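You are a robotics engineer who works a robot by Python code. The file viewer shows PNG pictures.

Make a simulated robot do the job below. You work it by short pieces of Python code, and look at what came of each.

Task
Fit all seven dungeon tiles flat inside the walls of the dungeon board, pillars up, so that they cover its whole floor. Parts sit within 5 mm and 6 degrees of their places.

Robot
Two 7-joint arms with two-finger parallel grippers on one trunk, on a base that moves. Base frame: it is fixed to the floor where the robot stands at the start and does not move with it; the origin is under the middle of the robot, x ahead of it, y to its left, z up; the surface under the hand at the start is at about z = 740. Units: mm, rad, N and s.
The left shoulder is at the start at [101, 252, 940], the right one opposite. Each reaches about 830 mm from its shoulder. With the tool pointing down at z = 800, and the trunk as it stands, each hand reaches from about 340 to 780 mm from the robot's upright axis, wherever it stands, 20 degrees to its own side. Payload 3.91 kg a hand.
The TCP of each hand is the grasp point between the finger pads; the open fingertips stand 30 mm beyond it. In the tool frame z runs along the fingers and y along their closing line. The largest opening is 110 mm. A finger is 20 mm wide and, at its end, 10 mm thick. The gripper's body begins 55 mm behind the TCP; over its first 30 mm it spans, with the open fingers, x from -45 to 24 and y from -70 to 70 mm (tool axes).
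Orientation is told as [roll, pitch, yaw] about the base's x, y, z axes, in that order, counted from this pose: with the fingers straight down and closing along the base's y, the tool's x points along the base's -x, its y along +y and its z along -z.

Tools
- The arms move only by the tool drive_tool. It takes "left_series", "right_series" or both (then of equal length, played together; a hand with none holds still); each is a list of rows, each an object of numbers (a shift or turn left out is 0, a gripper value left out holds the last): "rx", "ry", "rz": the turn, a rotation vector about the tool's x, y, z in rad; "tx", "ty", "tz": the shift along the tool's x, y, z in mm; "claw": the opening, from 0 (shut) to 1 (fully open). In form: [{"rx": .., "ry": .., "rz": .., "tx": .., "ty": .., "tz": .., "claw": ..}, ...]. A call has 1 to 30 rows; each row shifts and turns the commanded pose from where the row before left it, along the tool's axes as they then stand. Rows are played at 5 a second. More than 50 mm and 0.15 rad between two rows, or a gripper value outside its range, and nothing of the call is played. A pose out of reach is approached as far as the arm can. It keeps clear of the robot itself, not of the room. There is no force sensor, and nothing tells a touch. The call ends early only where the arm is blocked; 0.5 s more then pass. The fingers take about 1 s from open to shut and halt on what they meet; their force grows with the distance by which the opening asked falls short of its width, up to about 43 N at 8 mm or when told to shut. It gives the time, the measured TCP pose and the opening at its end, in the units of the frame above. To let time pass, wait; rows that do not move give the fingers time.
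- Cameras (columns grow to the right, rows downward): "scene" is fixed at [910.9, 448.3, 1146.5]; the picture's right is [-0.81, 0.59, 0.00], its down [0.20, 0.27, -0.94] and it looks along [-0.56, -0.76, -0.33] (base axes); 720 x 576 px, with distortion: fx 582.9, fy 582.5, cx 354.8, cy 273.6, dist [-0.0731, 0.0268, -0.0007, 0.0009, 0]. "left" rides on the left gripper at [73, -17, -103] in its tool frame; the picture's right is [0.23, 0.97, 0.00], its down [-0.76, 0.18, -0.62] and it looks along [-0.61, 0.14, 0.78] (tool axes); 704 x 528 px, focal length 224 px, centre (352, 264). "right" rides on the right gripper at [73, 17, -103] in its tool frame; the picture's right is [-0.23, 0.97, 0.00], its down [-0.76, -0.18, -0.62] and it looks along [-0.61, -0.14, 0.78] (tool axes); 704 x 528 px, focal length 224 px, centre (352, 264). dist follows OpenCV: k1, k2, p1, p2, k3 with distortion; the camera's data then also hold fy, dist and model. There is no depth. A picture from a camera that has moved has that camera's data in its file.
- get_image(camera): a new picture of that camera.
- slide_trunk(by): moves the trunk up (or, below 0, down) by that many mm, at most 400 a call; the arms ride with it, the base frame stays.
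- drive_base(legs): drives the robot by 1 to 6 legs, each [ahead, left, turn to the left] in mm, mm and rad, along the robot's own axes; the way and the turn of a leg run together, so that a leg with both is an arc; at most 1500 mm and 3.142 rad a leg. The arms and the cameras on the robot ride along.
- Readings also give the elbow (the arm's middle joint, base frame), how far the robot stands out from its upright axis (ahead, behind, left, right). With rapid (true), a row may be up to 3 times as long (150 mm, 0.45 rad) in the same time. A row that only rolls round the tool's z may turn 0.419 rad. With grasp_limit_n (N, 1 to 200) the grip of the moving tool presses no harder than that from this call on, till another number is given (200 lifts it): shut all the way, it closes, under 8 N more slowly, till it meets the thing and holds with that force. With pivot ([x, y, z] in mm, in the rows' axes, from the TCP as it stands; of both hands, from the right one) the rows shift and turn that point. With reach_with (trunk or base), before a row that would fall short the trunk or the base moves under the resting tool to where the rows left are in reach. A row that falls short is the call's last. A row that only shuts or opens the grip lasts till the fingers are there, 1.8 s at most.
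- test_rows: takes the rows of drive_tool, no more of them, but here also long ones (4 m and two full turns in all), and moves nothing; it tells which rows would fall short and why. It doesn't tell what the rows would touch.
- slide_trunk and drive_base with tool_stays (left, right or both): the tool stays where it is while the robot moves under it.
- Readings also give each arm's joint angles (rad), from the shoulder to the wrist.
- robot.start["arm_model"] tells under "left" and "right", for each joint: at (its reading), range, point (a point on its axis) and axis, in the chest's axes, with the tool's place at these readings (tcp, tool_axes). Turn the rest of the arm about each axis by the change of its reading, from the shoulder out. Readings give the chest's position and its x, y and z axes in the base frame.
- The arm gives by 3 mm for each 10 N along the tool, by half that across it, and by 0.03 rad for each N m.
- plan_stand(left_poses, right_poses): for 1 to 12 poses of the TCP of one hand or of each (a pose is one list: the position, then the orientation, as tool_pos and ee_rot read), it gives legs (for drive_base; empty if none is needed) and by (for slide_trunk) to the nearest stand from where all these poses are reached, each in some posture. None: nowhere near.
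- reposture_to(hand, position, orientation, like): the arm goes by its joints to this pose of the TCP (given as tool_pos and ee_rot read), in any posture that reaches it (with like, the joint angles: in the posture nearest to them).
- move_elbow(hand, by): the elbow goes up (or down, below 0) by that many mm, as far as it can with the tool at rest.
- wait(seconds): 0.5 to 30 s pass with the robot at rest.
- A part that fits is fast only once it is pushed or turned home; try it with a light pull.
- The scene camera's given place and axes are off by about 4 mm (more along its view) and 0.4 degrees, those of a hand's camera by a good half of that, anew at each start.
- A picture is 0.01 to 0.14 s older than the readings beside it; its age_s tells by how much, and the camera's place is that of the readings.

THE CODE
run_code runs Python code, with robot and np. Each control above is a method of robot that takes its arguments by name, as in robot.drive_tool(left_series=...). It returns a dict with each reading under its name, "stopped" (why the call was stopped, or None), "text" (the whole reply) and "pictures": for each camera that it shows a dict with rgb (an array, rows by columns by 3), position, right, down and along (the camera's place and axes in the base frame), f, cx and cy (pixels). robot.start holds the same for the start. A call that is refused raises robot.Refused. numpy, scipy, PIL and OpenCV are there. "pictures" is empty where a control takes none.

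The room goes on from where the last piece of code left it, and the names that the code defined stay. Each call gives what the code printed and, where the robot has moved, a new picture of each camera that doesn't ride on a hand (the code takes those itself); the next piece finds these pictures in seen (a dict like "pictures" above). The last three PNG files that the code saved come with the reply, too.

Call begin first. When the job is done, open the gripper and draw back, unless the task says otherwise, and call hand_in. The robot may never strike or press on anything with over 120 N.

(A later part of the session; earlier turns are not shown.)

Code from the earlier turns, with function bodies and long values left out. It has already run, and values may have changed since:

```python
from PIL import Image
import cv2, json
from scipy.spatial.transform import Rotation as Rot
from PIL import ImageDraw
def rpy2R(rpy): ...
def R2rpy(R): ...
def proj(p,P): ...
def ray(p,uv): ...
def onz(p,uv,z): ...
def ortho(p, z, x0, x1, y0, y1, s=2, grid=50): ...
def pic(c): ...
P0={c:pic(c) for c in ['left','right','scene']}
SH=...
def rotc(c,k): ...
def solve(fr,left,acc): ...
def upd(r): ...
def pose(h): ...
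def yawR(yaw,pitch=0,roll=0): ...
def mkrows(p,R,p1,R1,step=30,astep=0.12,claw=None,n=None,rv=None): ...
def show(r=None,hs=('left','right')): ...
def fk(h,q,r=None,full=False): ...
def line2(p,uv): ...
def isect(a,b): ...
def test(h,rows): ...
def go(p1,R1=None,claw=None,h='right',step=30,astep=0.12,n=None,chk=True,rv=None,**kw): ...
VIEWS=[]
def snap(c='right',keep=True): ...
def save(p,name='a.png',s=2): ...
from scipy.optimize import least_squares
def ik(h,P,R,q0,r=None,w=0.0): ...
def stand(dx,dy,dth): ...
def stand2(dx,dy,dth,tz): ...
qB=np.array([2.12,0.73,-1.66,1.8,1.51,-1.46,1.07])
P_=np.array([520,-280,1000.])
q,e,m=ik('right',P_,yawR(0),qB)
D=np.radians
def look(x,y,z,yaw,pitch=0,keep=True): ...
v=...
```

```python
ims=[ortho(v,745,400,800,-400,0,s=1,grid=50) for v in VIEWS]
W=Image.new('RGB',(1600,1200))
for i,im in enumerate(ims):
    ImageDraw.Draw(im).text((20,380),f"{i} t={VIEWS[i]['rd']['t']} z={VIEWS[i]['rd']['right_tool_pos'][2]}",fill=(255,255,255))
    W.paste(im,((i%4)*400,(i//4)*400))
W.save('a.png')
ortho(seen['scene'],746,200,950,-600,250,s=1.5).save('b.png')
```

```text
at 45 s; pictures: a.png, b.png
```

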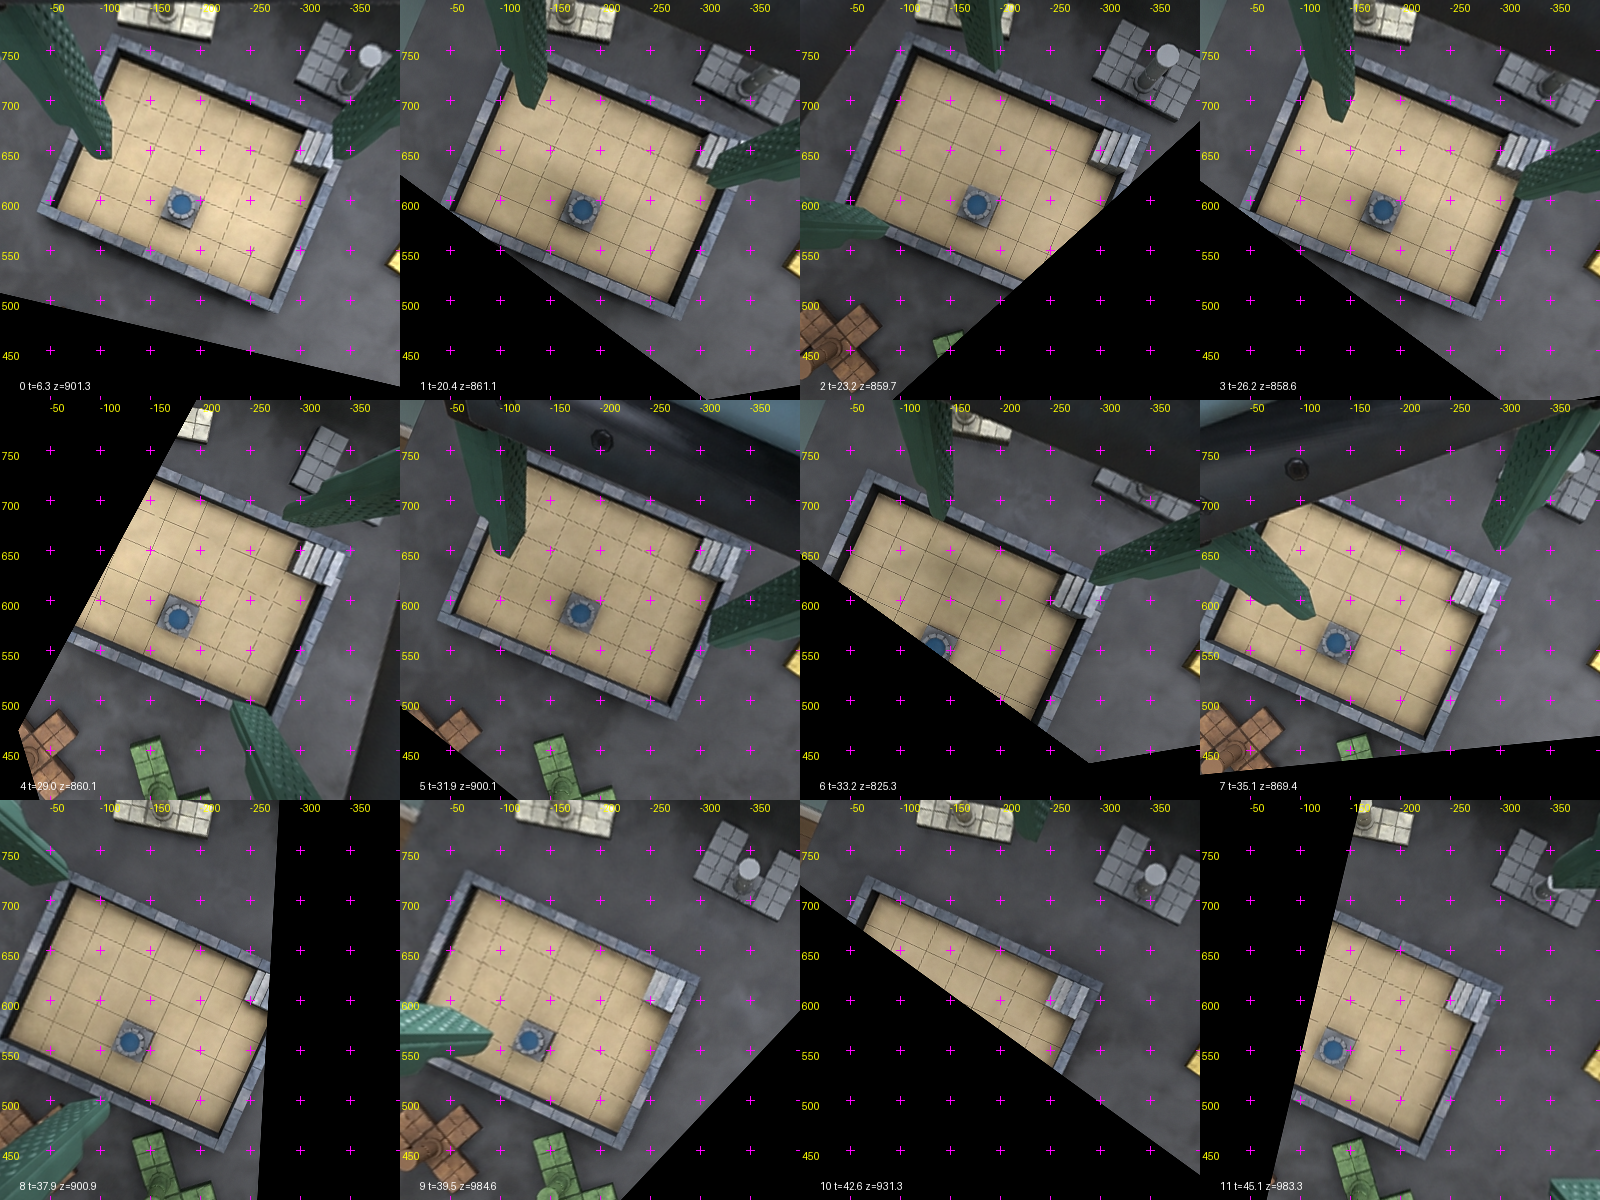

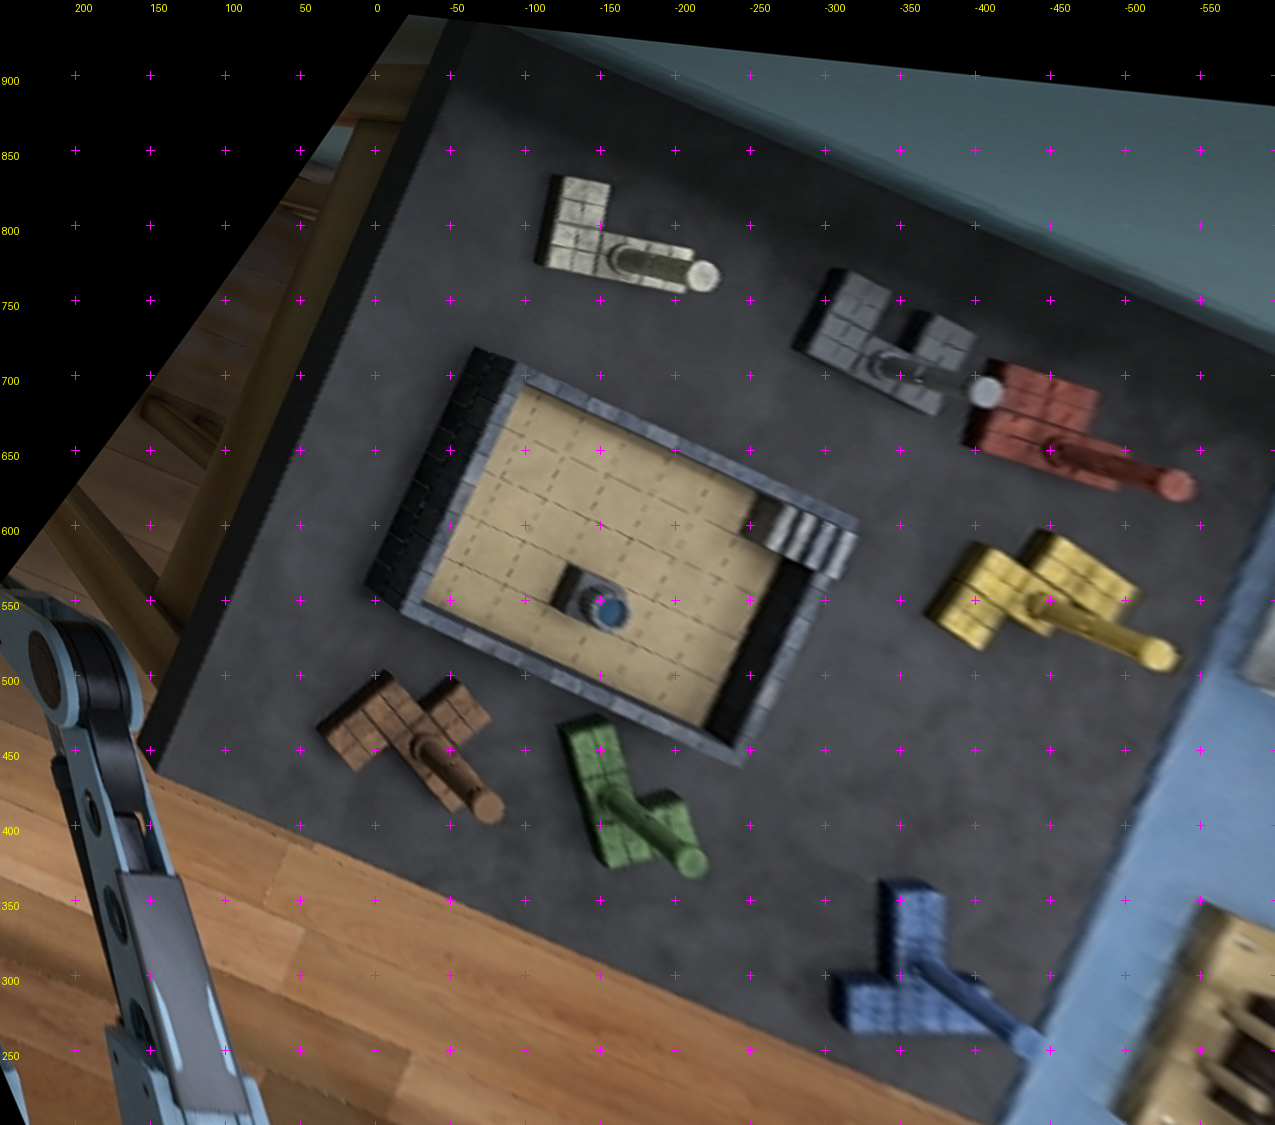

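```python
from scipy.ndimage import map_coordinates, gaussian_filter1d
def camd(v,d=None,e=None):
    """corrected camera: d = mount delta in camera axes (t, rotvec), e = extra delta"""
    C=np.array([v['right'],v['down'],v['along']]).T
    u_,s_,vt=np.linalg.svd(C); C=u_@vt
    pos=np.array(v['position'],float)
    for x in (d,e):
        if x is not None:
            pos=pos+C@x[:3]; C=C@Rot.from_rotvec(x[3:6]).as_matrix()
    o=dict(v); o.update(position=pos,right=C[:,0],down=C[:,1],along=C[:,2],cx=351.5,cy=263.5)
    return o
def B2W(b,P):
    """b=(x,y,ang): board centre, angle of its long axis u in the base frame; v = u turned +90 deg. P=(u,v,z)"""
    P=np.asarray(P,float); c,s=np.cos(b[2]),np.sin(b[2])
    return np.stack([b[0]+c*P[...,0]-s*P[...,1],b[1]+s*P[...,0]+c*P[...,1],P[...,2]],-1)
def profiles(c,P,T,rad,tl=1.5,st=0.25):
    uv=proj(c,P); t=proj(c,P+T*0.5)-uv; t/=np.linalg.norm(t,axis=1,keepdims=True)+1e-12
    n=np.stack([-t[:,1],t[:,0]],1)
    s=np.arange(-rad,rad+1e-6,st); a=np.linspace(-tl,tl,5)
    X=uv[:,None,None,:]+s[None,:,None,None]*n[:,None,None,:]+a[None,None,:,None]*t[:,None,None,:]
    img=c['rgb'].astype(np.float32)
    pr=np.stack([map_coordinates(img[...,k],[X[...,1],X[...,0]],order=1,mode='nearest') for k in range(3)],-1).mean(2)
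    H,W=img.shape[:2]
    ok=(X[...,0].min((1,2))>1)&(X[...,0].max((1,2))<W-2)&(X[...,1].min((1,2))>1)&(X[...,1].max((1,2))<H-2)
    return uv,n,s,pr,ok
def gridpts():
    L=[];T=[]
    for i in range(1,7):
        for j in range(5):
            if j==1 and i in(3,4) or (i==6 and j==4): continue
            for f in (.15,.29,.43,.57,.71,.85): L.append((i-3.5,j+f-2.5)); T.append((0,1,0))
    for j in range(1,5):
        for i in range(7):
            if i==3 and j in(1,2) or (i==6 and j==4): continue
            for f in (.15,.29,.43,.57,.71,.85): L.append((i+f-3.5,j-2.5)); T.append((1,0,0))
    return np.array(L),np.array(T,float)
GL,GT=gridpts()
def istan(c): 
    return (c[...,0]>90)&(c[...,0]>c[...,2]*1.15)&(c[...,1]>c[...,0]*0.78)&(c[...,1]<c[...,0]*1.0)&(c[...,2]>c[...,0]*0.5)
def findgrid(c,b,cell,zf,rad=6):
    P=B2W(b,np.c_[GL*cell,np.full(len(GL),zf)]); T=B2W((0,0,b[2]),GT)
    uv,n,s,pr,ok=profiles(c,P,T,rad+2.5)
    ok&=istan(pr[:,0])&istan(pr[:,-1])
    g=pr.mean(2); out=[]
    for i in np.where(ok)[0]:
        base=np.linspace(g[i,:3].mean(),g[i,-3:].mean(),len(s)); d=(base-g[i])/base
        k=np.argmax(np.where(abs(s)<=rad,d,-1))
        if d[k]<0.10 or d[k]>0.75: continue
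        w=np.clip(d-0.35*d[k],0,None)*(abs(s-s[k])<=1.75)
        if (d[abs(s-s[k])>2.2]>0.5*d[k]).any(): continue
        out.append((i,*(uv[i]+n[i]*(w@s)/w.sum()),*n[i]))
    return np.array(out).reshape(-1,5)
def gridres(c,b,cell,zf,o):
    i=o[:,0].astype(int); P=B2W(b,np.c_[GL[i]*cell,np.full(len(i),zf)])
    return ((proj(c,P)-o[:,1:3])*o[:,3:5]).sum(1)
bA=np.array([623.,-191,D(-113)]); bB=np.array([587.,-149,D(-114.5)])
cell,zf=32.,744.
dm=np.zeros(6); NV=len(VIEWS); E=np.zeros((NV,6))
SIG=np.array([.6,.6,.6,.0012,.0012,.0012])
for rad in (6,4,2):
    obs=[findgrid(camd(v,dm,E[i]),bA if i<6 else bB,cell,zf,rad) for i,v in enumerate(VIEWS)]
    def res(x):
        dm,bA,bB,cell,zf,E=x[:6],x[6:9],x[9:12],x[12],x[13],x[14:].reshape(-1,6)
        r=[gridres(camd(v,dm,E[i]),bA if i<6 else bB,cell,zf,obs[i])/0.3 for i,v in enumerate(VIEWS)]
        return np.concatenate(r+[(E/SIG).ravel(),dm/np.array([2,2,2,.005,.005,.005])])
    s=least_squares(res,np.r_[dm,bA,bB,cell,zf,E.ravel()],loss='soft_l1',x_scale='jac')
    x=s.x; dm,bA,bB,cell,zf,E=x[:6],x[6:9],x[9:12],x[12],x[13],x[14:].reshape(-1,6)
    print([len(o) for o in obs],np.round(dm,4),np.round(bA,3),np.round(bB,3),cell,zf,np.median(abs(s.fun))*.3)
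np.set_printoptions(suppress=True,linewidth=160)
print(np.round(E*[1,1,1,1e3,1e3,1e3],2))
print(np.sqrt(np.diag(np.linalg.inv(s.jac.T@s.jac)))[:14].round(4))
```

```text
[247, 282, 299, 252, 148, 265, 212, 258, 309, 210, 106, 160] [ 1.9463e+00  4.2150e-01 -1.2270e-01  3.2000e-03  3.7000e-03 -6.0000e-04] [ 619.168 -190.214   -1.97 ] [ 585.563 -149.377   -1.996] 32.00334735290291 750.7947458873693 0.038051473438190986
[262, 292, 297, 287, 247, 271, 233, 263, 310, 223, 106, 167] [ 1.9324e+00  3.7950e-01 -1.1780e-01  3.0000e-03  3.6000e-03 -5.0000e-04] [ 619.176 -190.275   -1.97 ] [ 585.586 -149.433   -1.996] 32.0007292069544 750.8193677962337 0.03589735697568193
[266, 294, 297, 289, 251, 278, 234, 268, 310, 229, 107, 169] [ 1.9358e+00  3.9490e-01 -1.3330e-01  3.0000e-03  3.6000e-03 -5.0000e-04] [ 619.172 -190.275   -1.97 ] [ 585.583 -149.434   -1.996] 31.999512560963776 750.8458754254833 0.03562192525097268
[[ 0.51 -0.14 -0.04  0.42  0.09  0.5 ]
 [-0.83  0.01  0.2  -0.9   2.5  -1.63]
 [ 0.1   0.1  -0.83  0.1  -0.31  0.16]
 [ 1.05  0.35  0.47 -0.33  0.1   0.58]
 [-0.43 -1.36  0.4   0.02 -0.02 -0.22]
 [-0.47  0.39 -1.02 -0.24 -0.63  0.46]
 [-0.47  0.5   1.17 -0.59 -1.38  0.33]
 [ 1.01 -0.03  0.11  0.14  1.1  -0.64]
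 [ 0.46  0.18 -0.23  0.44 -0.33  0.86]
 [-0.22 -0.17  0.15  0.18  0.05 -1.78]
 [-0.15 -0.17 -0.15  0.26 -0.34  0.33]
 [ 0.18 -0.23 -0.34  0.48  0.5  -0.19]]
[0.3529 0.8594 1.1215 0.0007 0.0021 0.0028 0.4416 0.4596 0.0035 0.4585 0.4852 0.0035 0.1224 1.5853]
at 45 s; pictures: none, as the robot has not moved
```

```python
CAMS=[camd(v,dm,E[i]) for i,v in enumerate(VIEWS)]
def crop(p,x0,y0,x1,y1,s=6):
    return Image.fromarray(p['rgb'][y0:y1,x0:x1]).resize(((x1-x0)*s,(y1-y0)*s),Image.BICUBIC)
crop(VIEWS[2],0,10,240,200,6).save('a.png')
crop(VIEWS[2],480,0,704,210,6).save('b.png')
crop(seen['scene'],80,280,470,480,4).save('c.png')
```

```text
at 45 s; pictures: a.png, b.png, c.png
```

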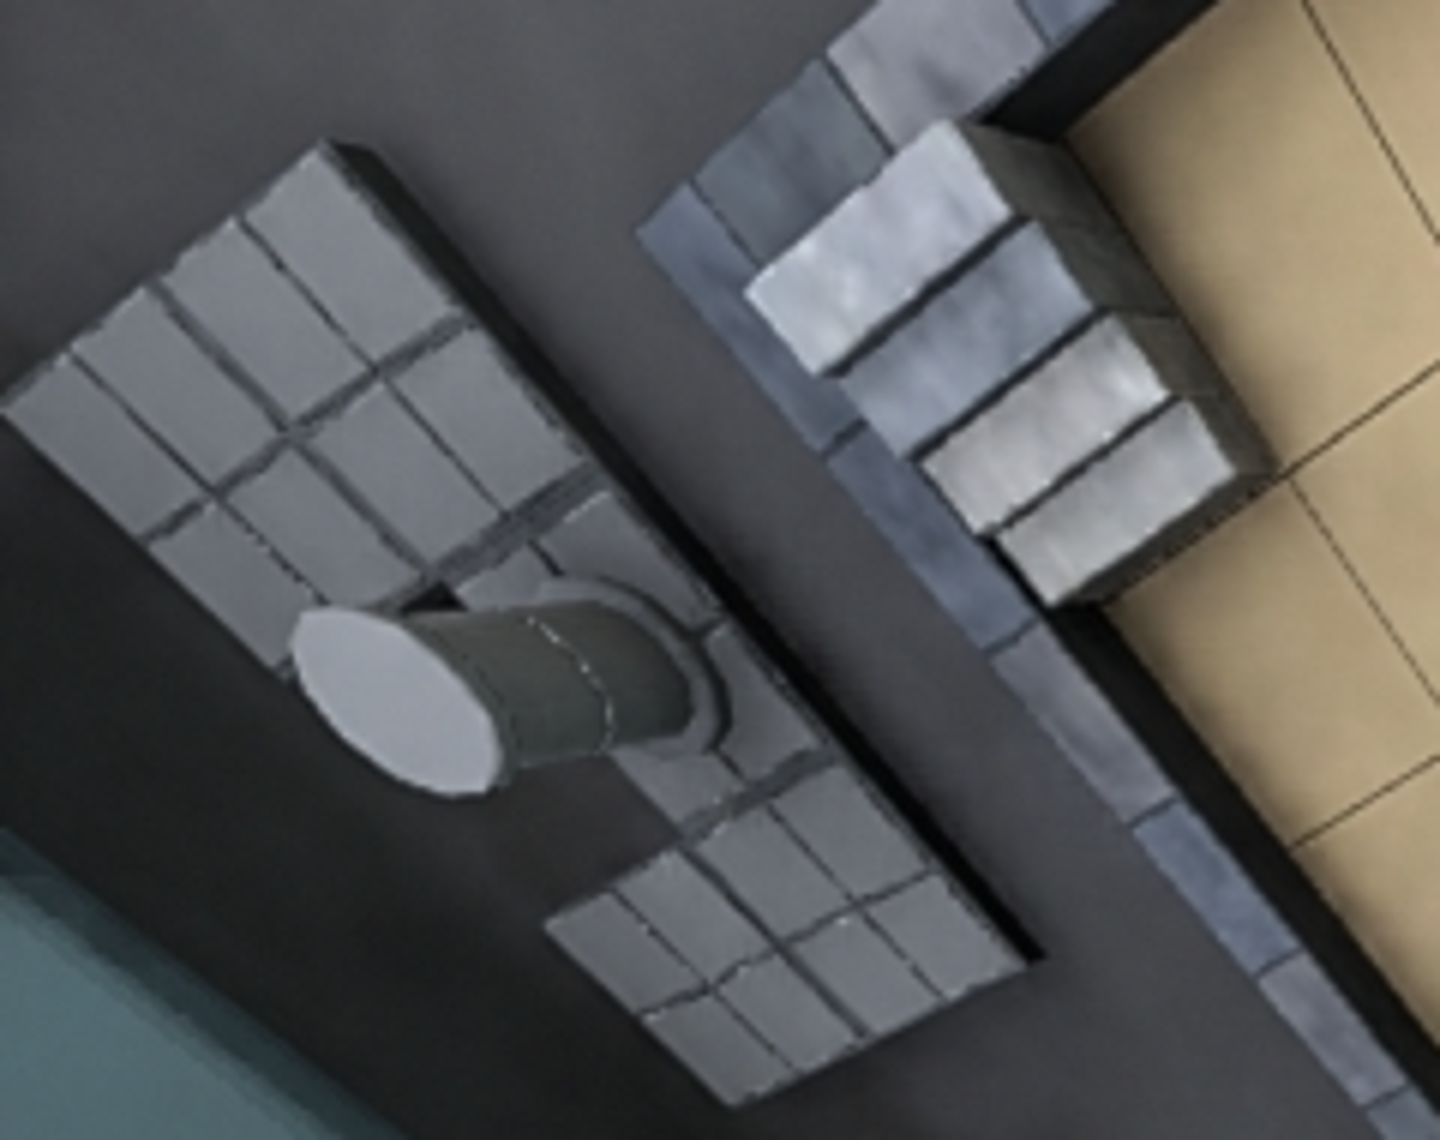

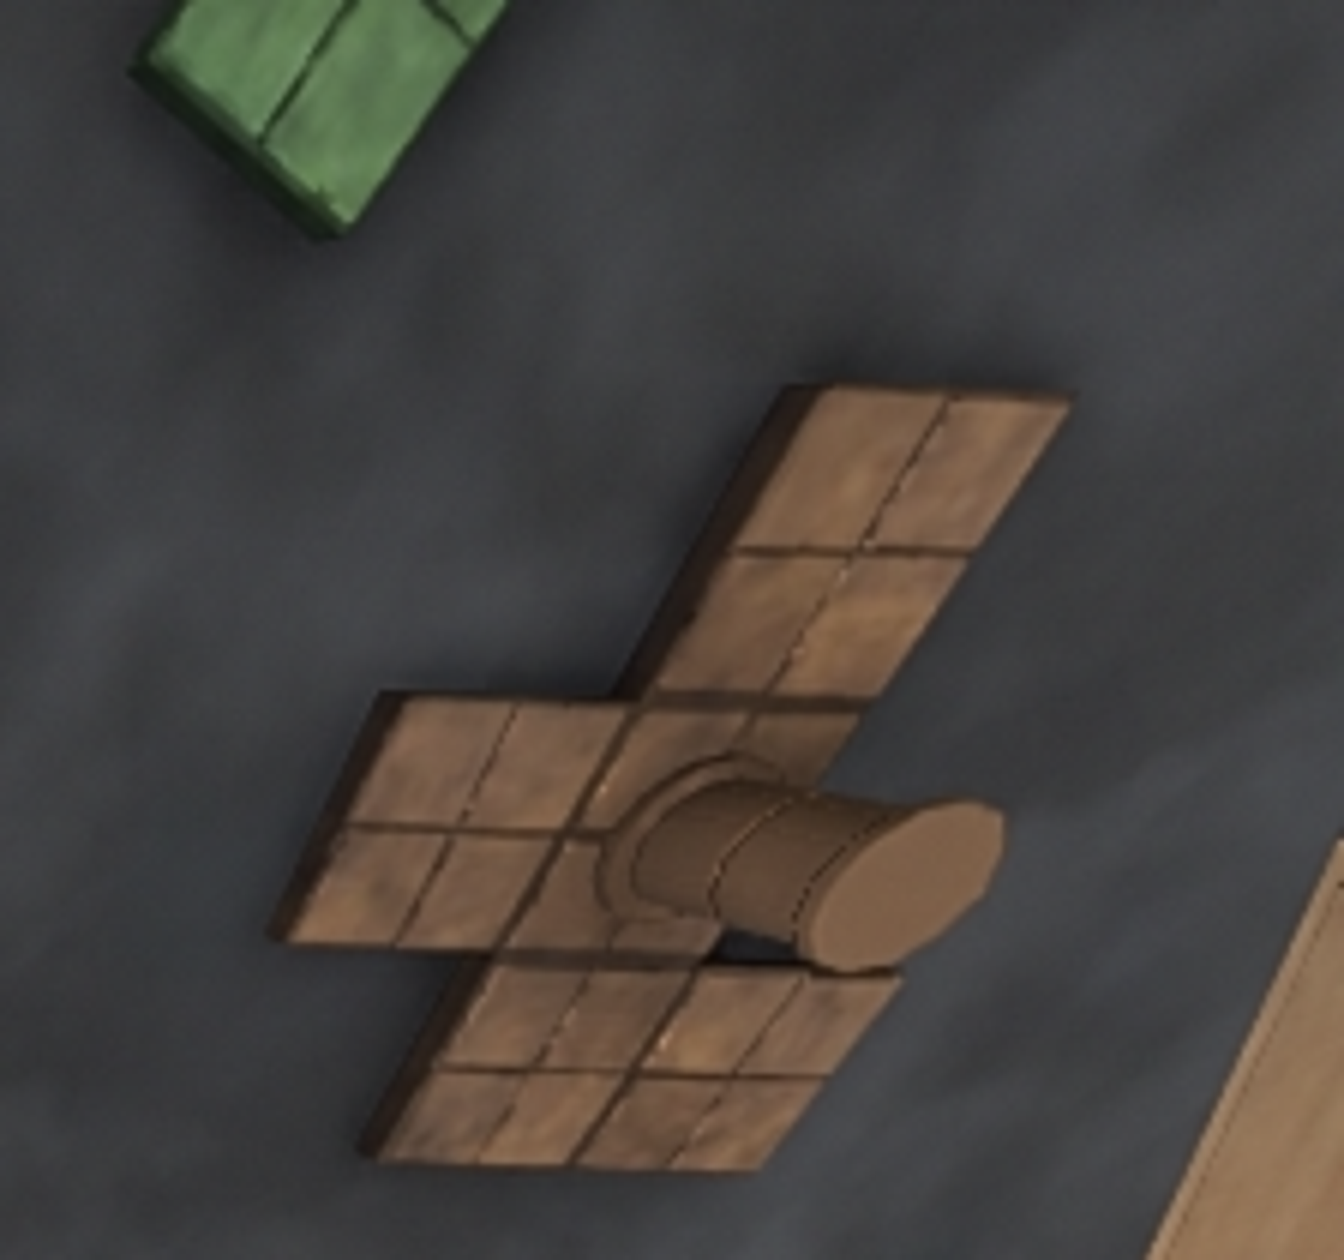

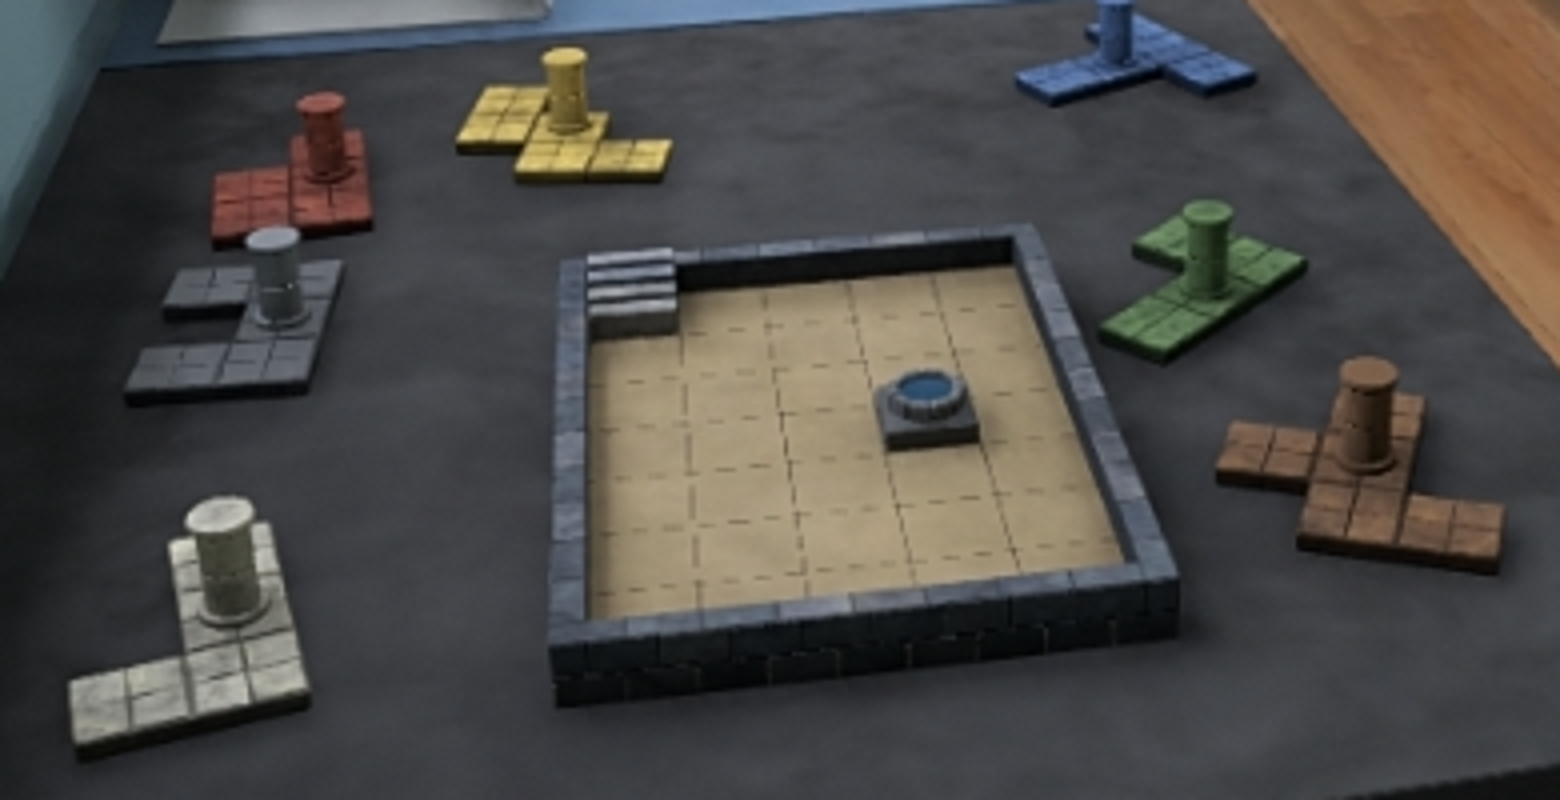

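```python
def planeprof(c,P,N,s):
    """colour profile along 3D direction N (mm offsets s)"""
    X=P[:,None,:]+s[None,:,None]*N[:,None,:]
    uv=proj(c,X); img=c['rgb'].astype(np.float32)
    pr=np.stack([map_coordinates(img[...,k],[uv[...,1],uv[...,0]],order=1,mode='constant',cval=np.nan) for k in range(3)],-1)
    return pr
rowsA=[]
for vi,c in enumerate(CAMS):
    b=bA if vi<6 else bB
    for nm,(p0,t,n,L) in {'u-':((-112,0),(0,1),(-1,0),70),'u+':((112,-16),(0,1),(1,0),55),'v-':((0,-80),(1,0),(0,-1),100),'v+':((-16,80),(1,0),(0,1),85)}.items():
        a=np.arange(-L,L,3.)
        P=B2W(b,np.c_[p0[0]+a*t[0],p0[1]+a*t[1],np.full(len(a),zf)]); N=B2W((0,0,b[2]),np.array([[*n,0]]*len(a)))
        s=np.arange(-14,8,0.1); pr=planeprof(c,P,N,s)
        tn=pr[...,0]-pr[...,2]; g=pr.mean(2)
        e=[]
        for i in range(len(a)):
            if np.isnan(g[i]).any() or not istan(pr[i,5]): continue
            k=np.argmax(tn[i]<0.4*tn[i,:20].mean())
            if k<10 or k>len(s)-15: continue
            dg=-np.gradient(gaussian_filter1d(pr[i,:,0],3)); kk=k-10+np.argmax(dg[k-10:k+10]); e.append(s[kk])
        if len(e)>10:
            d=(c['position']-P[len(a)//2]); rowsA.append((nm,vi,np.median(e),np.percentile(e,75)-np.percentile(e,25),d@N[0]/d[2]))
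for r_ in sorted(rowsA,key=lambda r:r[4]): print(r_[0],r_[1],np.round(r_[2:],2))
```

```text
u- 9 [ 1.1   0.3  -0.72]
u- 2 [ 0.7   0.2  -0.71]
v+ 3 [ 0.55  0.5  -0.7 ]
v+ 0 [ 0.7  0.5 -0.7]
u+ 4 [ 0.6  0.6 -0.7]
u- 6 [ 0.5   0.1  -0.68]
u- 8 [ 0.6   0.4  -0.67]
v+ 1 [ 0.6   0.5  -0.66]
u- 7 [ 0.6   0.1  -0.65]
u+ 1 [ 0.7   0.2  -0.62]
v+ 2 [ 0.7   0.2  -0.59]
u+ 6 [ 0.6   0.1  -0.59]
u+ 3 [ 0.7   0.2  -0.58]
u- 0 [ 0.75  0.4  -0.56]
u- 3 [ 0.6   0.2  -0.48]
v- 4 [ 0.6   0.3  -0.47]
v+ 6 [ 0.5   0.3  -0.47]
u+ 5 [ 0.6   0.4  -0.46]
v- 8 [ 0.6   0.2  -0.45]
u- 1 [ 0.5   0.3  -0.43]
v- 11 [ 0.5   0.6  -0.37]
v+ 7 [ 0.6   0.2  -0.36]
u- 5 [ 0.5   0.4  -0.36]
v- 9 [ 0.65  0.5  -0.35]
v+ 5 [ 0.6   0.5  -0.34]
u+ 0 [ 0.6   0.4  -0.32]
v- 7 [ 0.5   0.   -0.31]
u+ 7 [ 0.6   0.2  -0.29]
v+ 4 [ 0.5   0.3  -0.28]
u+ 11 [ 0.7   0.5  -0.27]
v- 5 [ 0.5   0.35 -0.24]
u+ 8 [ 0.5   0.   -0.21]
v+ 8 [ 0.5   0.3  -0.18]
v- 2 [ 0.5   0.2  -0.16]
v+ 9 [ 0.2   0.4  -0.13]
v+ 11 [ 0.2   0.5  -0.11]
v- 1 [ 0.5   0.1  -0.09]
u+ 10 [ 0.3   0.1  -0.08]
v+ 10 [ 0.3   0.2  -0.08]
v- 3 [ 0.4   0.   -0.06]
u+ 9 [-1.1   0.7   0.05]
v- 0 [-0.8   0.4   0.07]
at 45 s; pictures: none, as the robot has not moved
```

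```python
def tri(obs):
    A=np.zeros((3,3));b=np.zeros(3)
    for c,uv in obs:
        d=ray(c,np.array(uv,float)); d/=np.linalg.norm(d); M=np.eye(3)-np.outer(d,d); A+=M; b+=M@c['position']
    P=np.linalg.solve(A,b); return P,[np.round(proj(c,P)-uv,1) for c,uv in obs]
h2=lambda u,v:(u/2-.5,v/2-.5)
print('wall corner A',tri([(CAMS[0],h2(481,148)),(CAMS[1],h2(296,187))]))
print('wall corner B',tri([(CAMS[9],h2(624,226)),(CAMS[10],h2(655,267)),(CAMS[11],h2(735,363))]))
print('grey top',tri([(CAMS[2],h2(131,253)),(CAMS[9],h2(467,293)),(CAMS[10],h2(696,453)),(CAMS[0],h2(545,583))]))
print('yellow top',tri([(CAMS[0],h2(211,397)),(CAMS[10],h2(353,339)),(CAMS[11],h2(691,552))]))
print('brown top',tri([(CAMS[2],h2(1261,295)),(CAMS[9],h2(1074,364))]))
print('grey corner',tri([(CAMS[2],(330/6-.5,10+142/6-.5)),(CAMS[9],h2(466,191)),(CAMS[10],h2(625,418))]))
print('stairs',tri([(CAMS[9],h2(644,241)),(CAMS[10],h2(667,239))]))
th=np.radians(-22.5)
print('sill low',isect(line2(CAMS[9],h2(0,411)),line2(P0['scene'],(0,322))),isect(line2(CAMS[11],h2(1408,366)),line2(CAMS[10],h2(1408,727))),isect(line2(CAMS[11],h2(1408,366)),line2(P0['scene'],(0,322))))
print('sill top',isect(line2(CAMS[9],h2(0,517)),line2(P0['scene'],(0,281))),isect(line2(CAMS[11],h2(1408,475)),line2(CAMS[10],h2(1408,825))))
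print(onz(CAMS[9],h2(65,0),742),onz(CAMS[9],h2(585,612),742),onz(CAMS[10],h2(1158,470),742))
```

```text
wall corner A (array([ 489.03333539, -267.41834671,  763.46186426]), [array([-0. ,  0.1]), array([-0. , -0.1])])
wall corner B (array([ 617.50786492, -297.79912622,  759.91645955]), [array([-0.5, -0.1]), array([ 0.3, -0.3]), array([-0.2,  0. ])])
grey top (array([ 710.48142888, -339.24877529,  782.93889196]), [array([ 0. , -0.8]), array([0.3, 0.8]), array([0. , 0.3]), array([-0.3, -0.2])])
yellow top (array([ 547.68898614, -446.99565873,  782.58757279]), [array([-0.8, -0.1]), array([ 0.3, -0.1]), array([ 0.1, -0.1])])
brown top (array([451.43028932, -36.443021  , 783.66264911]), [array([ 0.1, -1.4]), array([-0. ,  0.7])])
grey corner (array([ 675.73893513, -374.55949525,  747.83633747]), [array([-0. , -1.1]), array([0.2, 0.6]), array([-0.1,  0.3])])
stairs (array([ 611.07324381, -283.44483587,  777.88228455]), [array([0.3, 0. ]), array([-0. ,  0.5])])
sill low [842.35798786 963.64507574] [864.42288529 951.05240763] [840.24141613 965.89061442]
sill top [852.54370305 982.14380467] [841.06903945 985.79644652]
[ 753.92582883 -555.10723764  742.        ] [936.7296018  -86.53077325 742.        ] [943.14710064 -79.17169424 742.        ]
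at 45 s; pictures: none, as the robot has not moved
```

```python
n0=len(VIEWS)
look(560,-220,900,-23)
v=look(540,-420,850,-23); save(v,'a.png')
v=look(545,-440,850,60); 
v=look(560,-440,850,-100); 
def tortho(c,t,z,R=60,s=8):
    a=(np.arange(2*R*s)+.5)/s-R
    Uu,Vv=np.meshgrid(a,-a)
    uv=proj(c,B2W(t,np.stack([Uu,Vv,np.full_like(Uu,z)],-1))).astype(np.float32)
    im=Image.fromarray(cv2.remap(c['rgb'],uv[...,0],uv[...,1],cv2.INTER_CUBIC)); d=ImageDraw.Draw(im)
    for x in (-48,-16,16,48):
        for y in (-48,-16,16,48):
            u,v=(x+R)*s,(R-y)*s; d.line([u-8,v,u+8,v],fill=(255,0,255)); d.line([u,v-8,u,v+8],fill=(255,0,255))
    return im
TP={'white':[777,-165,D(-98)],'grey':[710.5,-339.2,D(-117)],'red':[659,-458,D(-107)],'yellow':[547.7,-447,D(-125)],'green':[418,-160,D(-75)],'brown':[451.4,-36.4,D(-48)],'blue':[305,-370,D(-90)]}
W=Image.new('RGB',(1440,720))
for k,i in enumerate((n0+1,n0+2)): W.paste(tortho(camd(VIEWS[i],dm),TP['yellow'],748,s=6),(720*k,0))
W.save('b.png')
```

```text
12 [561.3, -220.0, 900.0] [0.001, 0.0, -0.39] [2.197, 1.073, -1.471, 1.862, 1.628, -1.693, 1.183] [324.2, -415.6, 1050.7]
13 [536.5, -420.7, 850.3] [0.004, 0.003, -0.402] [2.087, 1.388, -1.494, 1.609, 1.562, -1.58, 0.623] [230.0, -457.5, 1036.2]
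14 [545.1, -439.8, 850.5] [0.003, 0.003, 1.042] [2.094, 1.365, -1.497, 1.518, 1.559, -1.587, -0.892] [237.1, -457.4, 1036.2]
15 [560.1, -438.5, 850.4] [-0.001, -0.004, -1.744] [2.035, 1.316, -1.431, 1.461, 1.534, -1.593, 1.885] [252.6, -452.6, 1034.2]
at 57 s; pictures: scene, a.png, b.png
```

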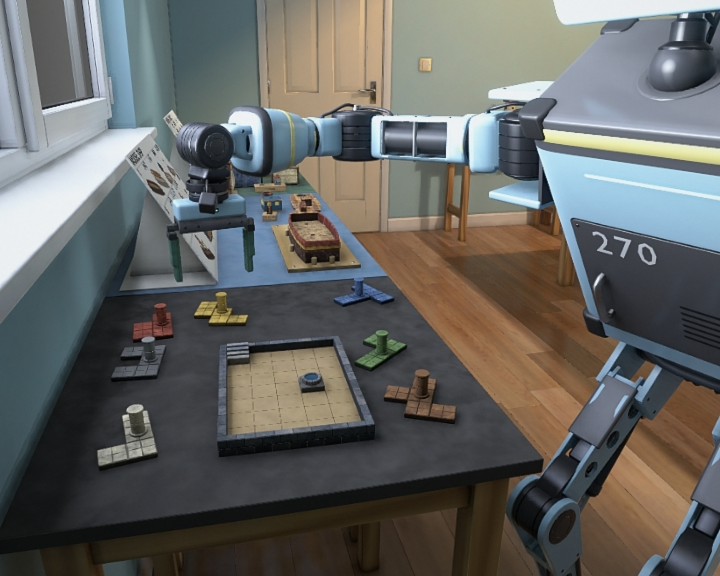

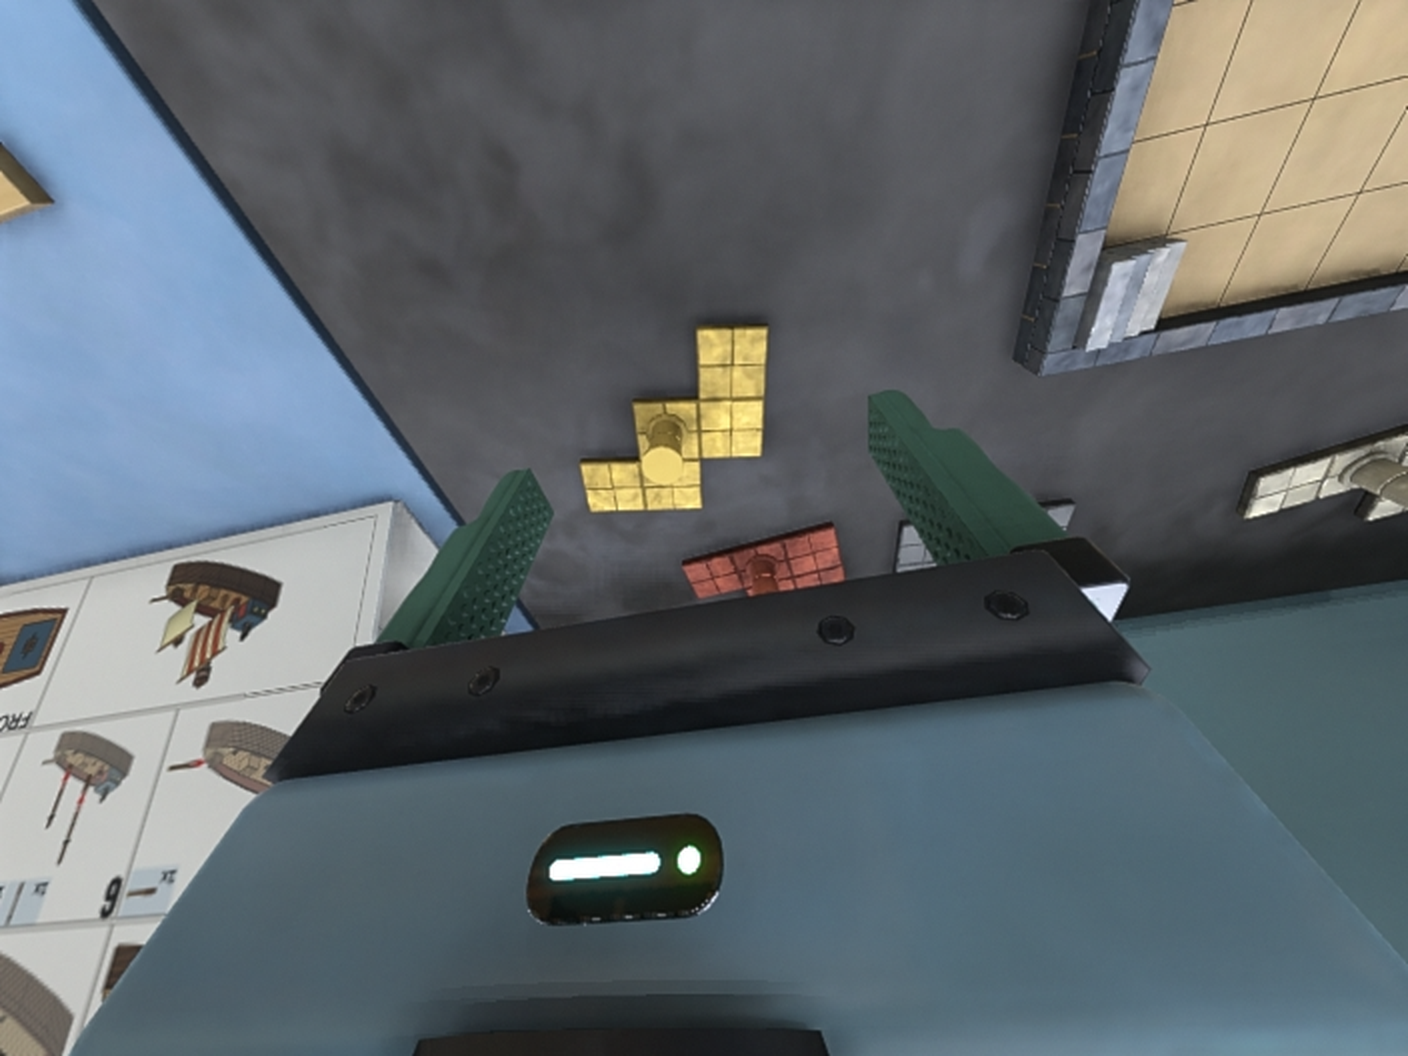

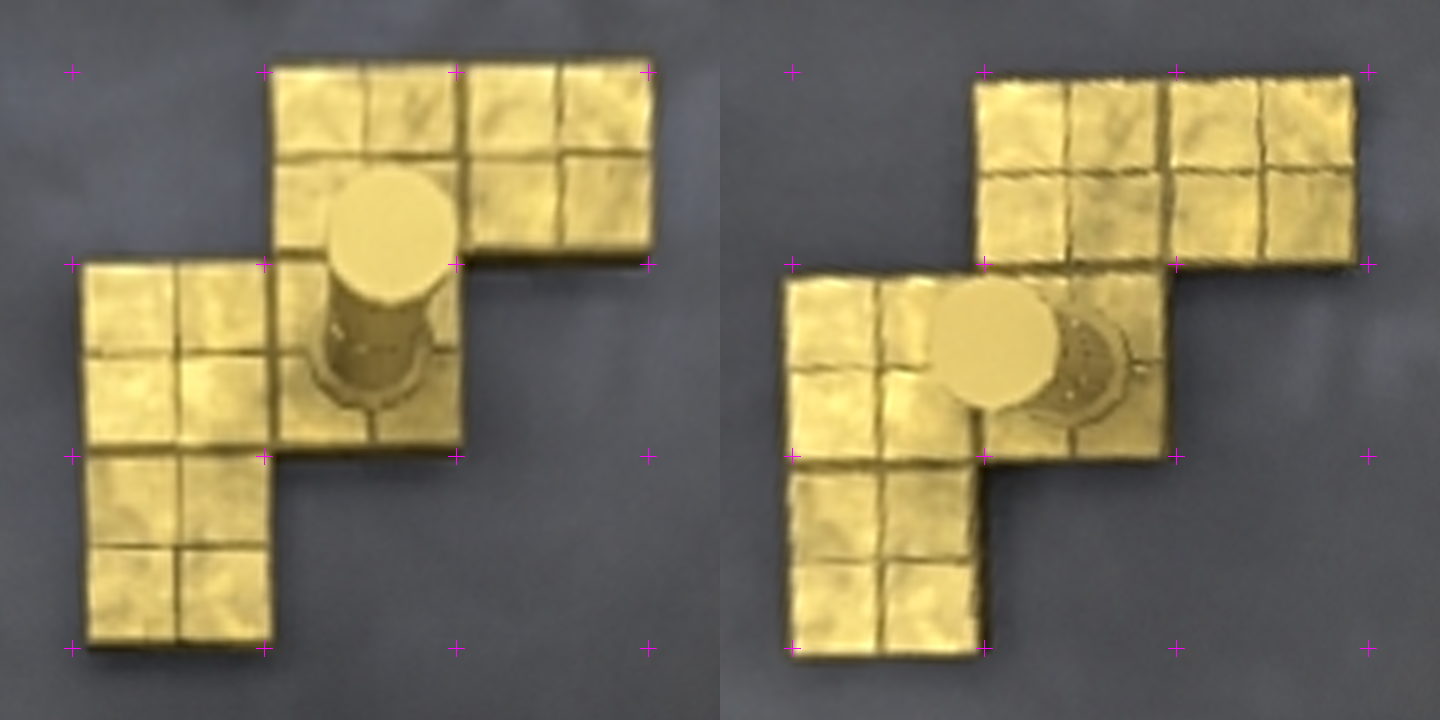

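```python
# nominal mount from the readings
Ms=[];ts=[]
for v in VIEWS:
    p=np.array(v['rd']['right_tool_pos']);R=rpy2R(v['rd']['right_ee_rot'])
    Ms.append(R.T@np.array([v['right'],v['down'],v['along']]).T); ts.append(R.T@(v['position']-p))
Mn=Rot.from_matrix(np.array(Ms)).mean().as_matrix(); tn_=np.array([73.3,17.,-103.]); print(np.mean(ts,0))
def H(R,t): T=np.eye(4);T[:3,:3]=R;T[:3,3]=t;return T
def dH(x): return H(Rot.from_rotvec(x[3:6]).as_matrix(),x[:3])
def camH(c): return H(np.array([c['right'],c['down'],c['along']]).T,c['position'])
def setcam(c,T):
    o=dict(c); o.update(position=T[:3,3].copy(),right=T[:3,0].copy(),down=T[:3,1].copy(),along=T[:3,2].copy()); return o
TC=H(Mn,tn_)@dH(dm)   # tool -> true camera
def ap(T,P): return np.asarray(P)@T[:3,:3].T+T[:3,3]
def flatH(x,y,a,z): return H(Rot.from_euler('z',a).as_matrix(),[x,y,z])
inv=np.linalg.inv
def gripocc(c,P,w):
    Q=ap(TC@inv(camH(c)),P); o=TC[:3,3]; occ=np.zeros(len(P),bool)
    for z in np.arange(-55,32,2.):
        f=(z-o[2])/(Q[:,2]-o[2]); X=o+(Q-o)*f[:,None]; m=(f>0)&(f<1.02)
        if z==-55: occ|=m&(X[:,0]<27)&(abs(X[:,1])<75)
        occ|=m&(abs(X[:,0])<12.5)&(abs(X[:,1])>w/2-2.5)&(abs(X[:,1])<w/2+(13 if z>5 else 19))
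    return occ
def cylocc(c,P,T,r=12.5,h=35):
    Q=ap(inv(T),P); o=ap(inv(T),c['position']); occ=np.zeros(len(P),bool)
    for z in np.linspace(0,h,12):
        f=(z-o[2])/(Q[:,2]-o[2]); X=o+(Q-o)*f[:,None]
        occ|=(f<1.001)&(np.hypot(X[:,0],X[:,1])<(r+1.5 if z<4 else r))
    return occ
def tilemodel(n):
    cs=set(SH[n]); out=[]
    for (i,j) in cs:
        c=np.array([i,j])*32.
        for d in ((1,0),(0,1),(-1,0),(0,-1)):
            d_=np.array(d,float); t=np.array([-d[1],d[0]],float)
            for f in (-12.5,-10,-7.5,-5,-3,3,5,7.5,10,12.5):
                if (i+d[0],j+d[1]) not in cs: out.append((*(c+16*d_+f*t),*d_,2))
                elif d in((1,0),(0,1)): out.append((*(c+16*d_+f*t),*d_,1))
                if d in((1,0),(0,1)): out.append((*(c+f*t),*d_,0))
    return np.array(out)
TM={n:tilemodel(n) for n in SH}
def tilepts(n,T,ins,idx=None):
    m=TM[n] if idx is None else TM[n][idx]
    xy=m[:,:2]-m[:,2:4]*((m[:,4]==2)*ins)[:,None]
    return ap(T,np.c_[xy,np.zeros(len(m))]),np.c_[m[:,2:4],np.zeros(len(m))]@T[:3,:3].T
def findtile(c,n,T,w,rad,ins=0.7,others=()):
    m=TM[n]; P,N=tilepts(n,T,ins); Tn=np.cross(T[:3,2],N)
    uv,nn,s,pr,ok=profiles(c,P,Tn,rad+2.5,tl=1.2)
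    sg=np.sign(((proj(c,P+N*.5)-uv)*nn).sum(1))
    for dd in (-2,2): ok&=~gripocc(c,P+N*dd,w)&~cylocc(c,P+N*dd*.3,T)
    for To in others: ok&=~cylocc(c,P,To)
    g=pr.mean(2); out=[]
    for i in np.where(ok)[0]:
        gi=g[i] if sg[i]>0 else g[i,::-1]; nv=nn[i]*sg[i]
        if m[i,4]<2:
            gs=gi; k2=7
            rid=np.full(len(s),-1.); rid[k2:-k2]=(np.minimum(gs[:-2*k2],gs[2*k2:])-gs[k2:-k2])/(np.minimum(gs[:-2*k2],gs[2*k2:])+1)
            k=np.argmax(np.where(abs(s)<=rad,rid,-1))
            if rid[k]<0.07: continue
            lo,hi=k-k2,k+k2; d=np.linspace(gs[lo],gs[hi],hi-lo+1)-gs[lo:hi+1]; d=np.clip(d-0.3*d.max(),0,None)
            e=d@s[lo:hi+1]/d.sum()
        else:
            dg=-np.gradient(gaussian_filter1d(gi,1.5))/0.25
            k=np.argmax(np.where(abs(s)<=rad,dg,-1e9))
            if dg[k]<0.08*gi[max(k-6,0)] or abs(s[k])>=rad: continue
            d=np.clip(dg[k-4:k+5]-0.5*dg[k],0,None); e=d@s[k-4:k+5]/d.sum()
        out.append((i,*(uv[i]+nv*e),*nv))
    return np.array(out).reshape(-1,5)
def tileres(c,n,T,o,ins):
    P,_=tilepts(n,T,ins,o[:,0].astype(int)); return ((proj(c,P)-o[:,1:3])*o[:,3:5]).sum(1)
def fit_multi(n,cams,x0,z0=750.,fitz=True,ins=.7):
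    x=np.r_[x0,z0,ins]; Ex=np.zeros((len(cams),3))
    for rad in (5,3,1.5,1.5):
        obs=[findtile(c,n,flatH(*x[:3],x[3])@dH(np.r_[Ex[i],0,0,0]),c['rd']['right_width'],rad,x[4]) for i,c in enumerate(cams)]
        def res(y):
            Ex=y[5:].reshape(-1,3)
            return np.concatenate([tileres(c,n,flatH(*y[:3],y[3])@dH(np.r_[Ex[i],0,0,0]),obs[i],y[4])/.25 for i,c in enumerate(cams)]+[Ex.ravel()/.7,[(y[3]-z0)/(5 if fitz else .01),(y[4]-ins)/1]])
        s=least_squares(res,np.r_[x,Ex.ravel()],loss='cauchy',x_scale='jac'); x=s.x[:5]; Ex=s.x[5:].reshape(-1,3)
    print(n,np.round(x[:2],2),'ang',round(np.degrees(x[2]),2),'z',round(x[3],2),'ins',round(x[4],2),[len(o) for o in obs],'med',round(np.median(abs(s.fun))*.25,3)); 
    return x,Ex,obs
cs=[camd(v,dm) for v in VIEWS[13:16]]+[CAMS[i] for i in (0,1,10,11)]
x,Ex,obs=fit_multi('yellow',cs,TP['yellow']); print(Ex.round(2))
for n,ids in {'grey':(2,9,10,11,4),'brown':(2,9,8),'green':(4,9,11,8),'white':(9,10,11),'red':(0,9,10,11)}.items():
    x,Ex,obs=fit_multi(n,[CAMS[i] for i in ids],TP[n])
```

```text
[  73.53004811   17.03083617 -103.05912038]
yellow [ 548.26 -448.19] ang -124.24 z 748.99 ins 0.76 [209, 218, 225, 190, 185, 218, 190] med 0.131
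[[ 0.79 -0.11 -0.39]
 [-1.93 -2.17 -0.41]
 [ 0.15 -1.34  0.6 ]
 [-0.78  0.3  -0.12]
 [-0.51  0.07  0.18]
 [ 0.35  0.13 -0.16]
 [ 0.14  0.15  0.51]]
grey [ 710.86 -339.45] ang -116.74 z 750.02 ins 0.87 [196, 225, 223, 162, 83] med 0.122
brown [449.93 -34.35] ang -49.41 z 749.05 ins 0.91 [213, 204, 40] med 0.143
green [ 416.16 -160.99] ang -73.37 z 748.39 ins 0.86 [145, 158, 162, 162] med 0.144
white [ 782.03 -163.64] ang -101.06 z 749.15 ins 0.62 [138, 142, 69] med 0.117
red [ 653.71 -457.64] ang -106.98 z 749.42 ins 0.83 [140, 149, 150, 182] med 0.123
at 57 s; pictures: none, as the robot has not moved
```

```python
TP.update(white=[782,-163.6,D(-101.06)],grey=[710.9,-339.4,D(-116.74)],red=[653.7,-457.6,D(-106.98)],yellow=[548.3,-448.2,D(-124.24)],green=[416.2,-161,D(-73.4)],brown=[450,-34.4,D(-49.4)])
ZT=749.1; INS=0.8; ZF=zf
def cam_now(keep=False):
    return camd(snap(keep=keep),dm)
def toolH(c): return camH(c)@inv(TC)
def fit_tile(c,n,T0,w=None,sig=(20,20,1.0,.003,.003,.5),rads=(6,3,1.5,1.5),others=(),verbose=True):
    w=c['rd']['right_width'] if w is None else w
    x=np.zeros(6); sig=np.array(sig,float)
    for rad in rads:
        o=findtile(c,n,T0@dH(x),w,rad,INS,others)
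        s=least_squares(lambda y:np.r_[tileres(c,n,T0@dH(y),o,INS)/.25,2*y/sig],x,loss='cauchy' if rad<4 else 'soft_l1',x_scale=[1,1,1,.02,.02,.02]); x=s.x
    if verbose: print(' fit',n,'n',len(o),'med %.2f'%(np.median(abs(s.fun[:-6]))*.25),'d',x[:3].round(2),np.degrees(x[3:]).round(2))
    return T0@dH(x),o
def overlay(c,items,name='a.png',box=None,s=4):
    im=Image.fromarray(c['rgb']); 
    allp=np.concatenate([proj(c,tilepts(n,T,INS)[0]) for n,T in items])
    if box is None: box=(max(0,int(allp[:,0].min())-45),max(0,int(allp[:,1].min())-45),min(704,int(allp[:,0].max())+45),min(528,int(allp[:,1].max())+45))
    im=im.crop(box); im=im.resize((im.width*s,im.height*s),Image.BICUBIC); d=ImageDraw.Draw(im)
    for u,v in (allp+.5-box[:2])*s: d.ellipse([u-1,v-1,u+1,v+1],fill=(0,255,255))
    if name: im.save(name)
    return im
def graspH(xy,yaw,tilt,dz=0):
    R=yawR(D(yaw),D(-tilt)); g=np.array([xy[0],xy[1],ZT+24+dz]); return H(R,g-R[:,2]*18)
def goH(T,**kw): return go(T[:3,3],T[:3,:3],**kw)
def rel(dT,step=20,astep=.1,n=None,claw=None,extra=0,**kw):
    rows=mkrows(np.zeros(3),np.eye(3),dT[:3,3],dT[:3,:3],step,astep,claw,n)+[{'tx':0.}]*extra
    r=upd(robot.drive_tool(right_series=rows,**kw))
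    if r['stopped'] or 'out of reach' in r['text']: print('STOP',r['text'])
    return r
def fmt(T): return str(T[:3,3].round(2))+str(np.degrees(Rot.from_matrix(T[:3,:3]).as_rotvec()).round(2))
goH(graspH((600,-420),-22.5,10,60),claw=0.45)
goH(graspH(TP['red'],-22.5,10,40)); show(hs=['right'])
c=cam_now(); Tt,o=fit_tile(c,'red',flatH(*TP['red'],ZT)); overlay(c,[('red',Tt)]); save(c,'b.png')
```

```text
right [652.1, -456.8, 829.9] [0.001, -0.17, -0.395] w 50.3 q [2.0, 1.108, -1.412, 1.138, 1.431, -1.408, 0.424] el [314.8, -421.1, 1021.9]
t 61.2 stopped None chest [124.1, 115.0, 1054.8] base [59.8, 114.8, -0.002]
 fit red n 167 med 0.26 d [-0.33  0.35 -0.44] [ 0.02  0.03 -0.03]
at 61 s; pictures: scene, a.png, b.png
```

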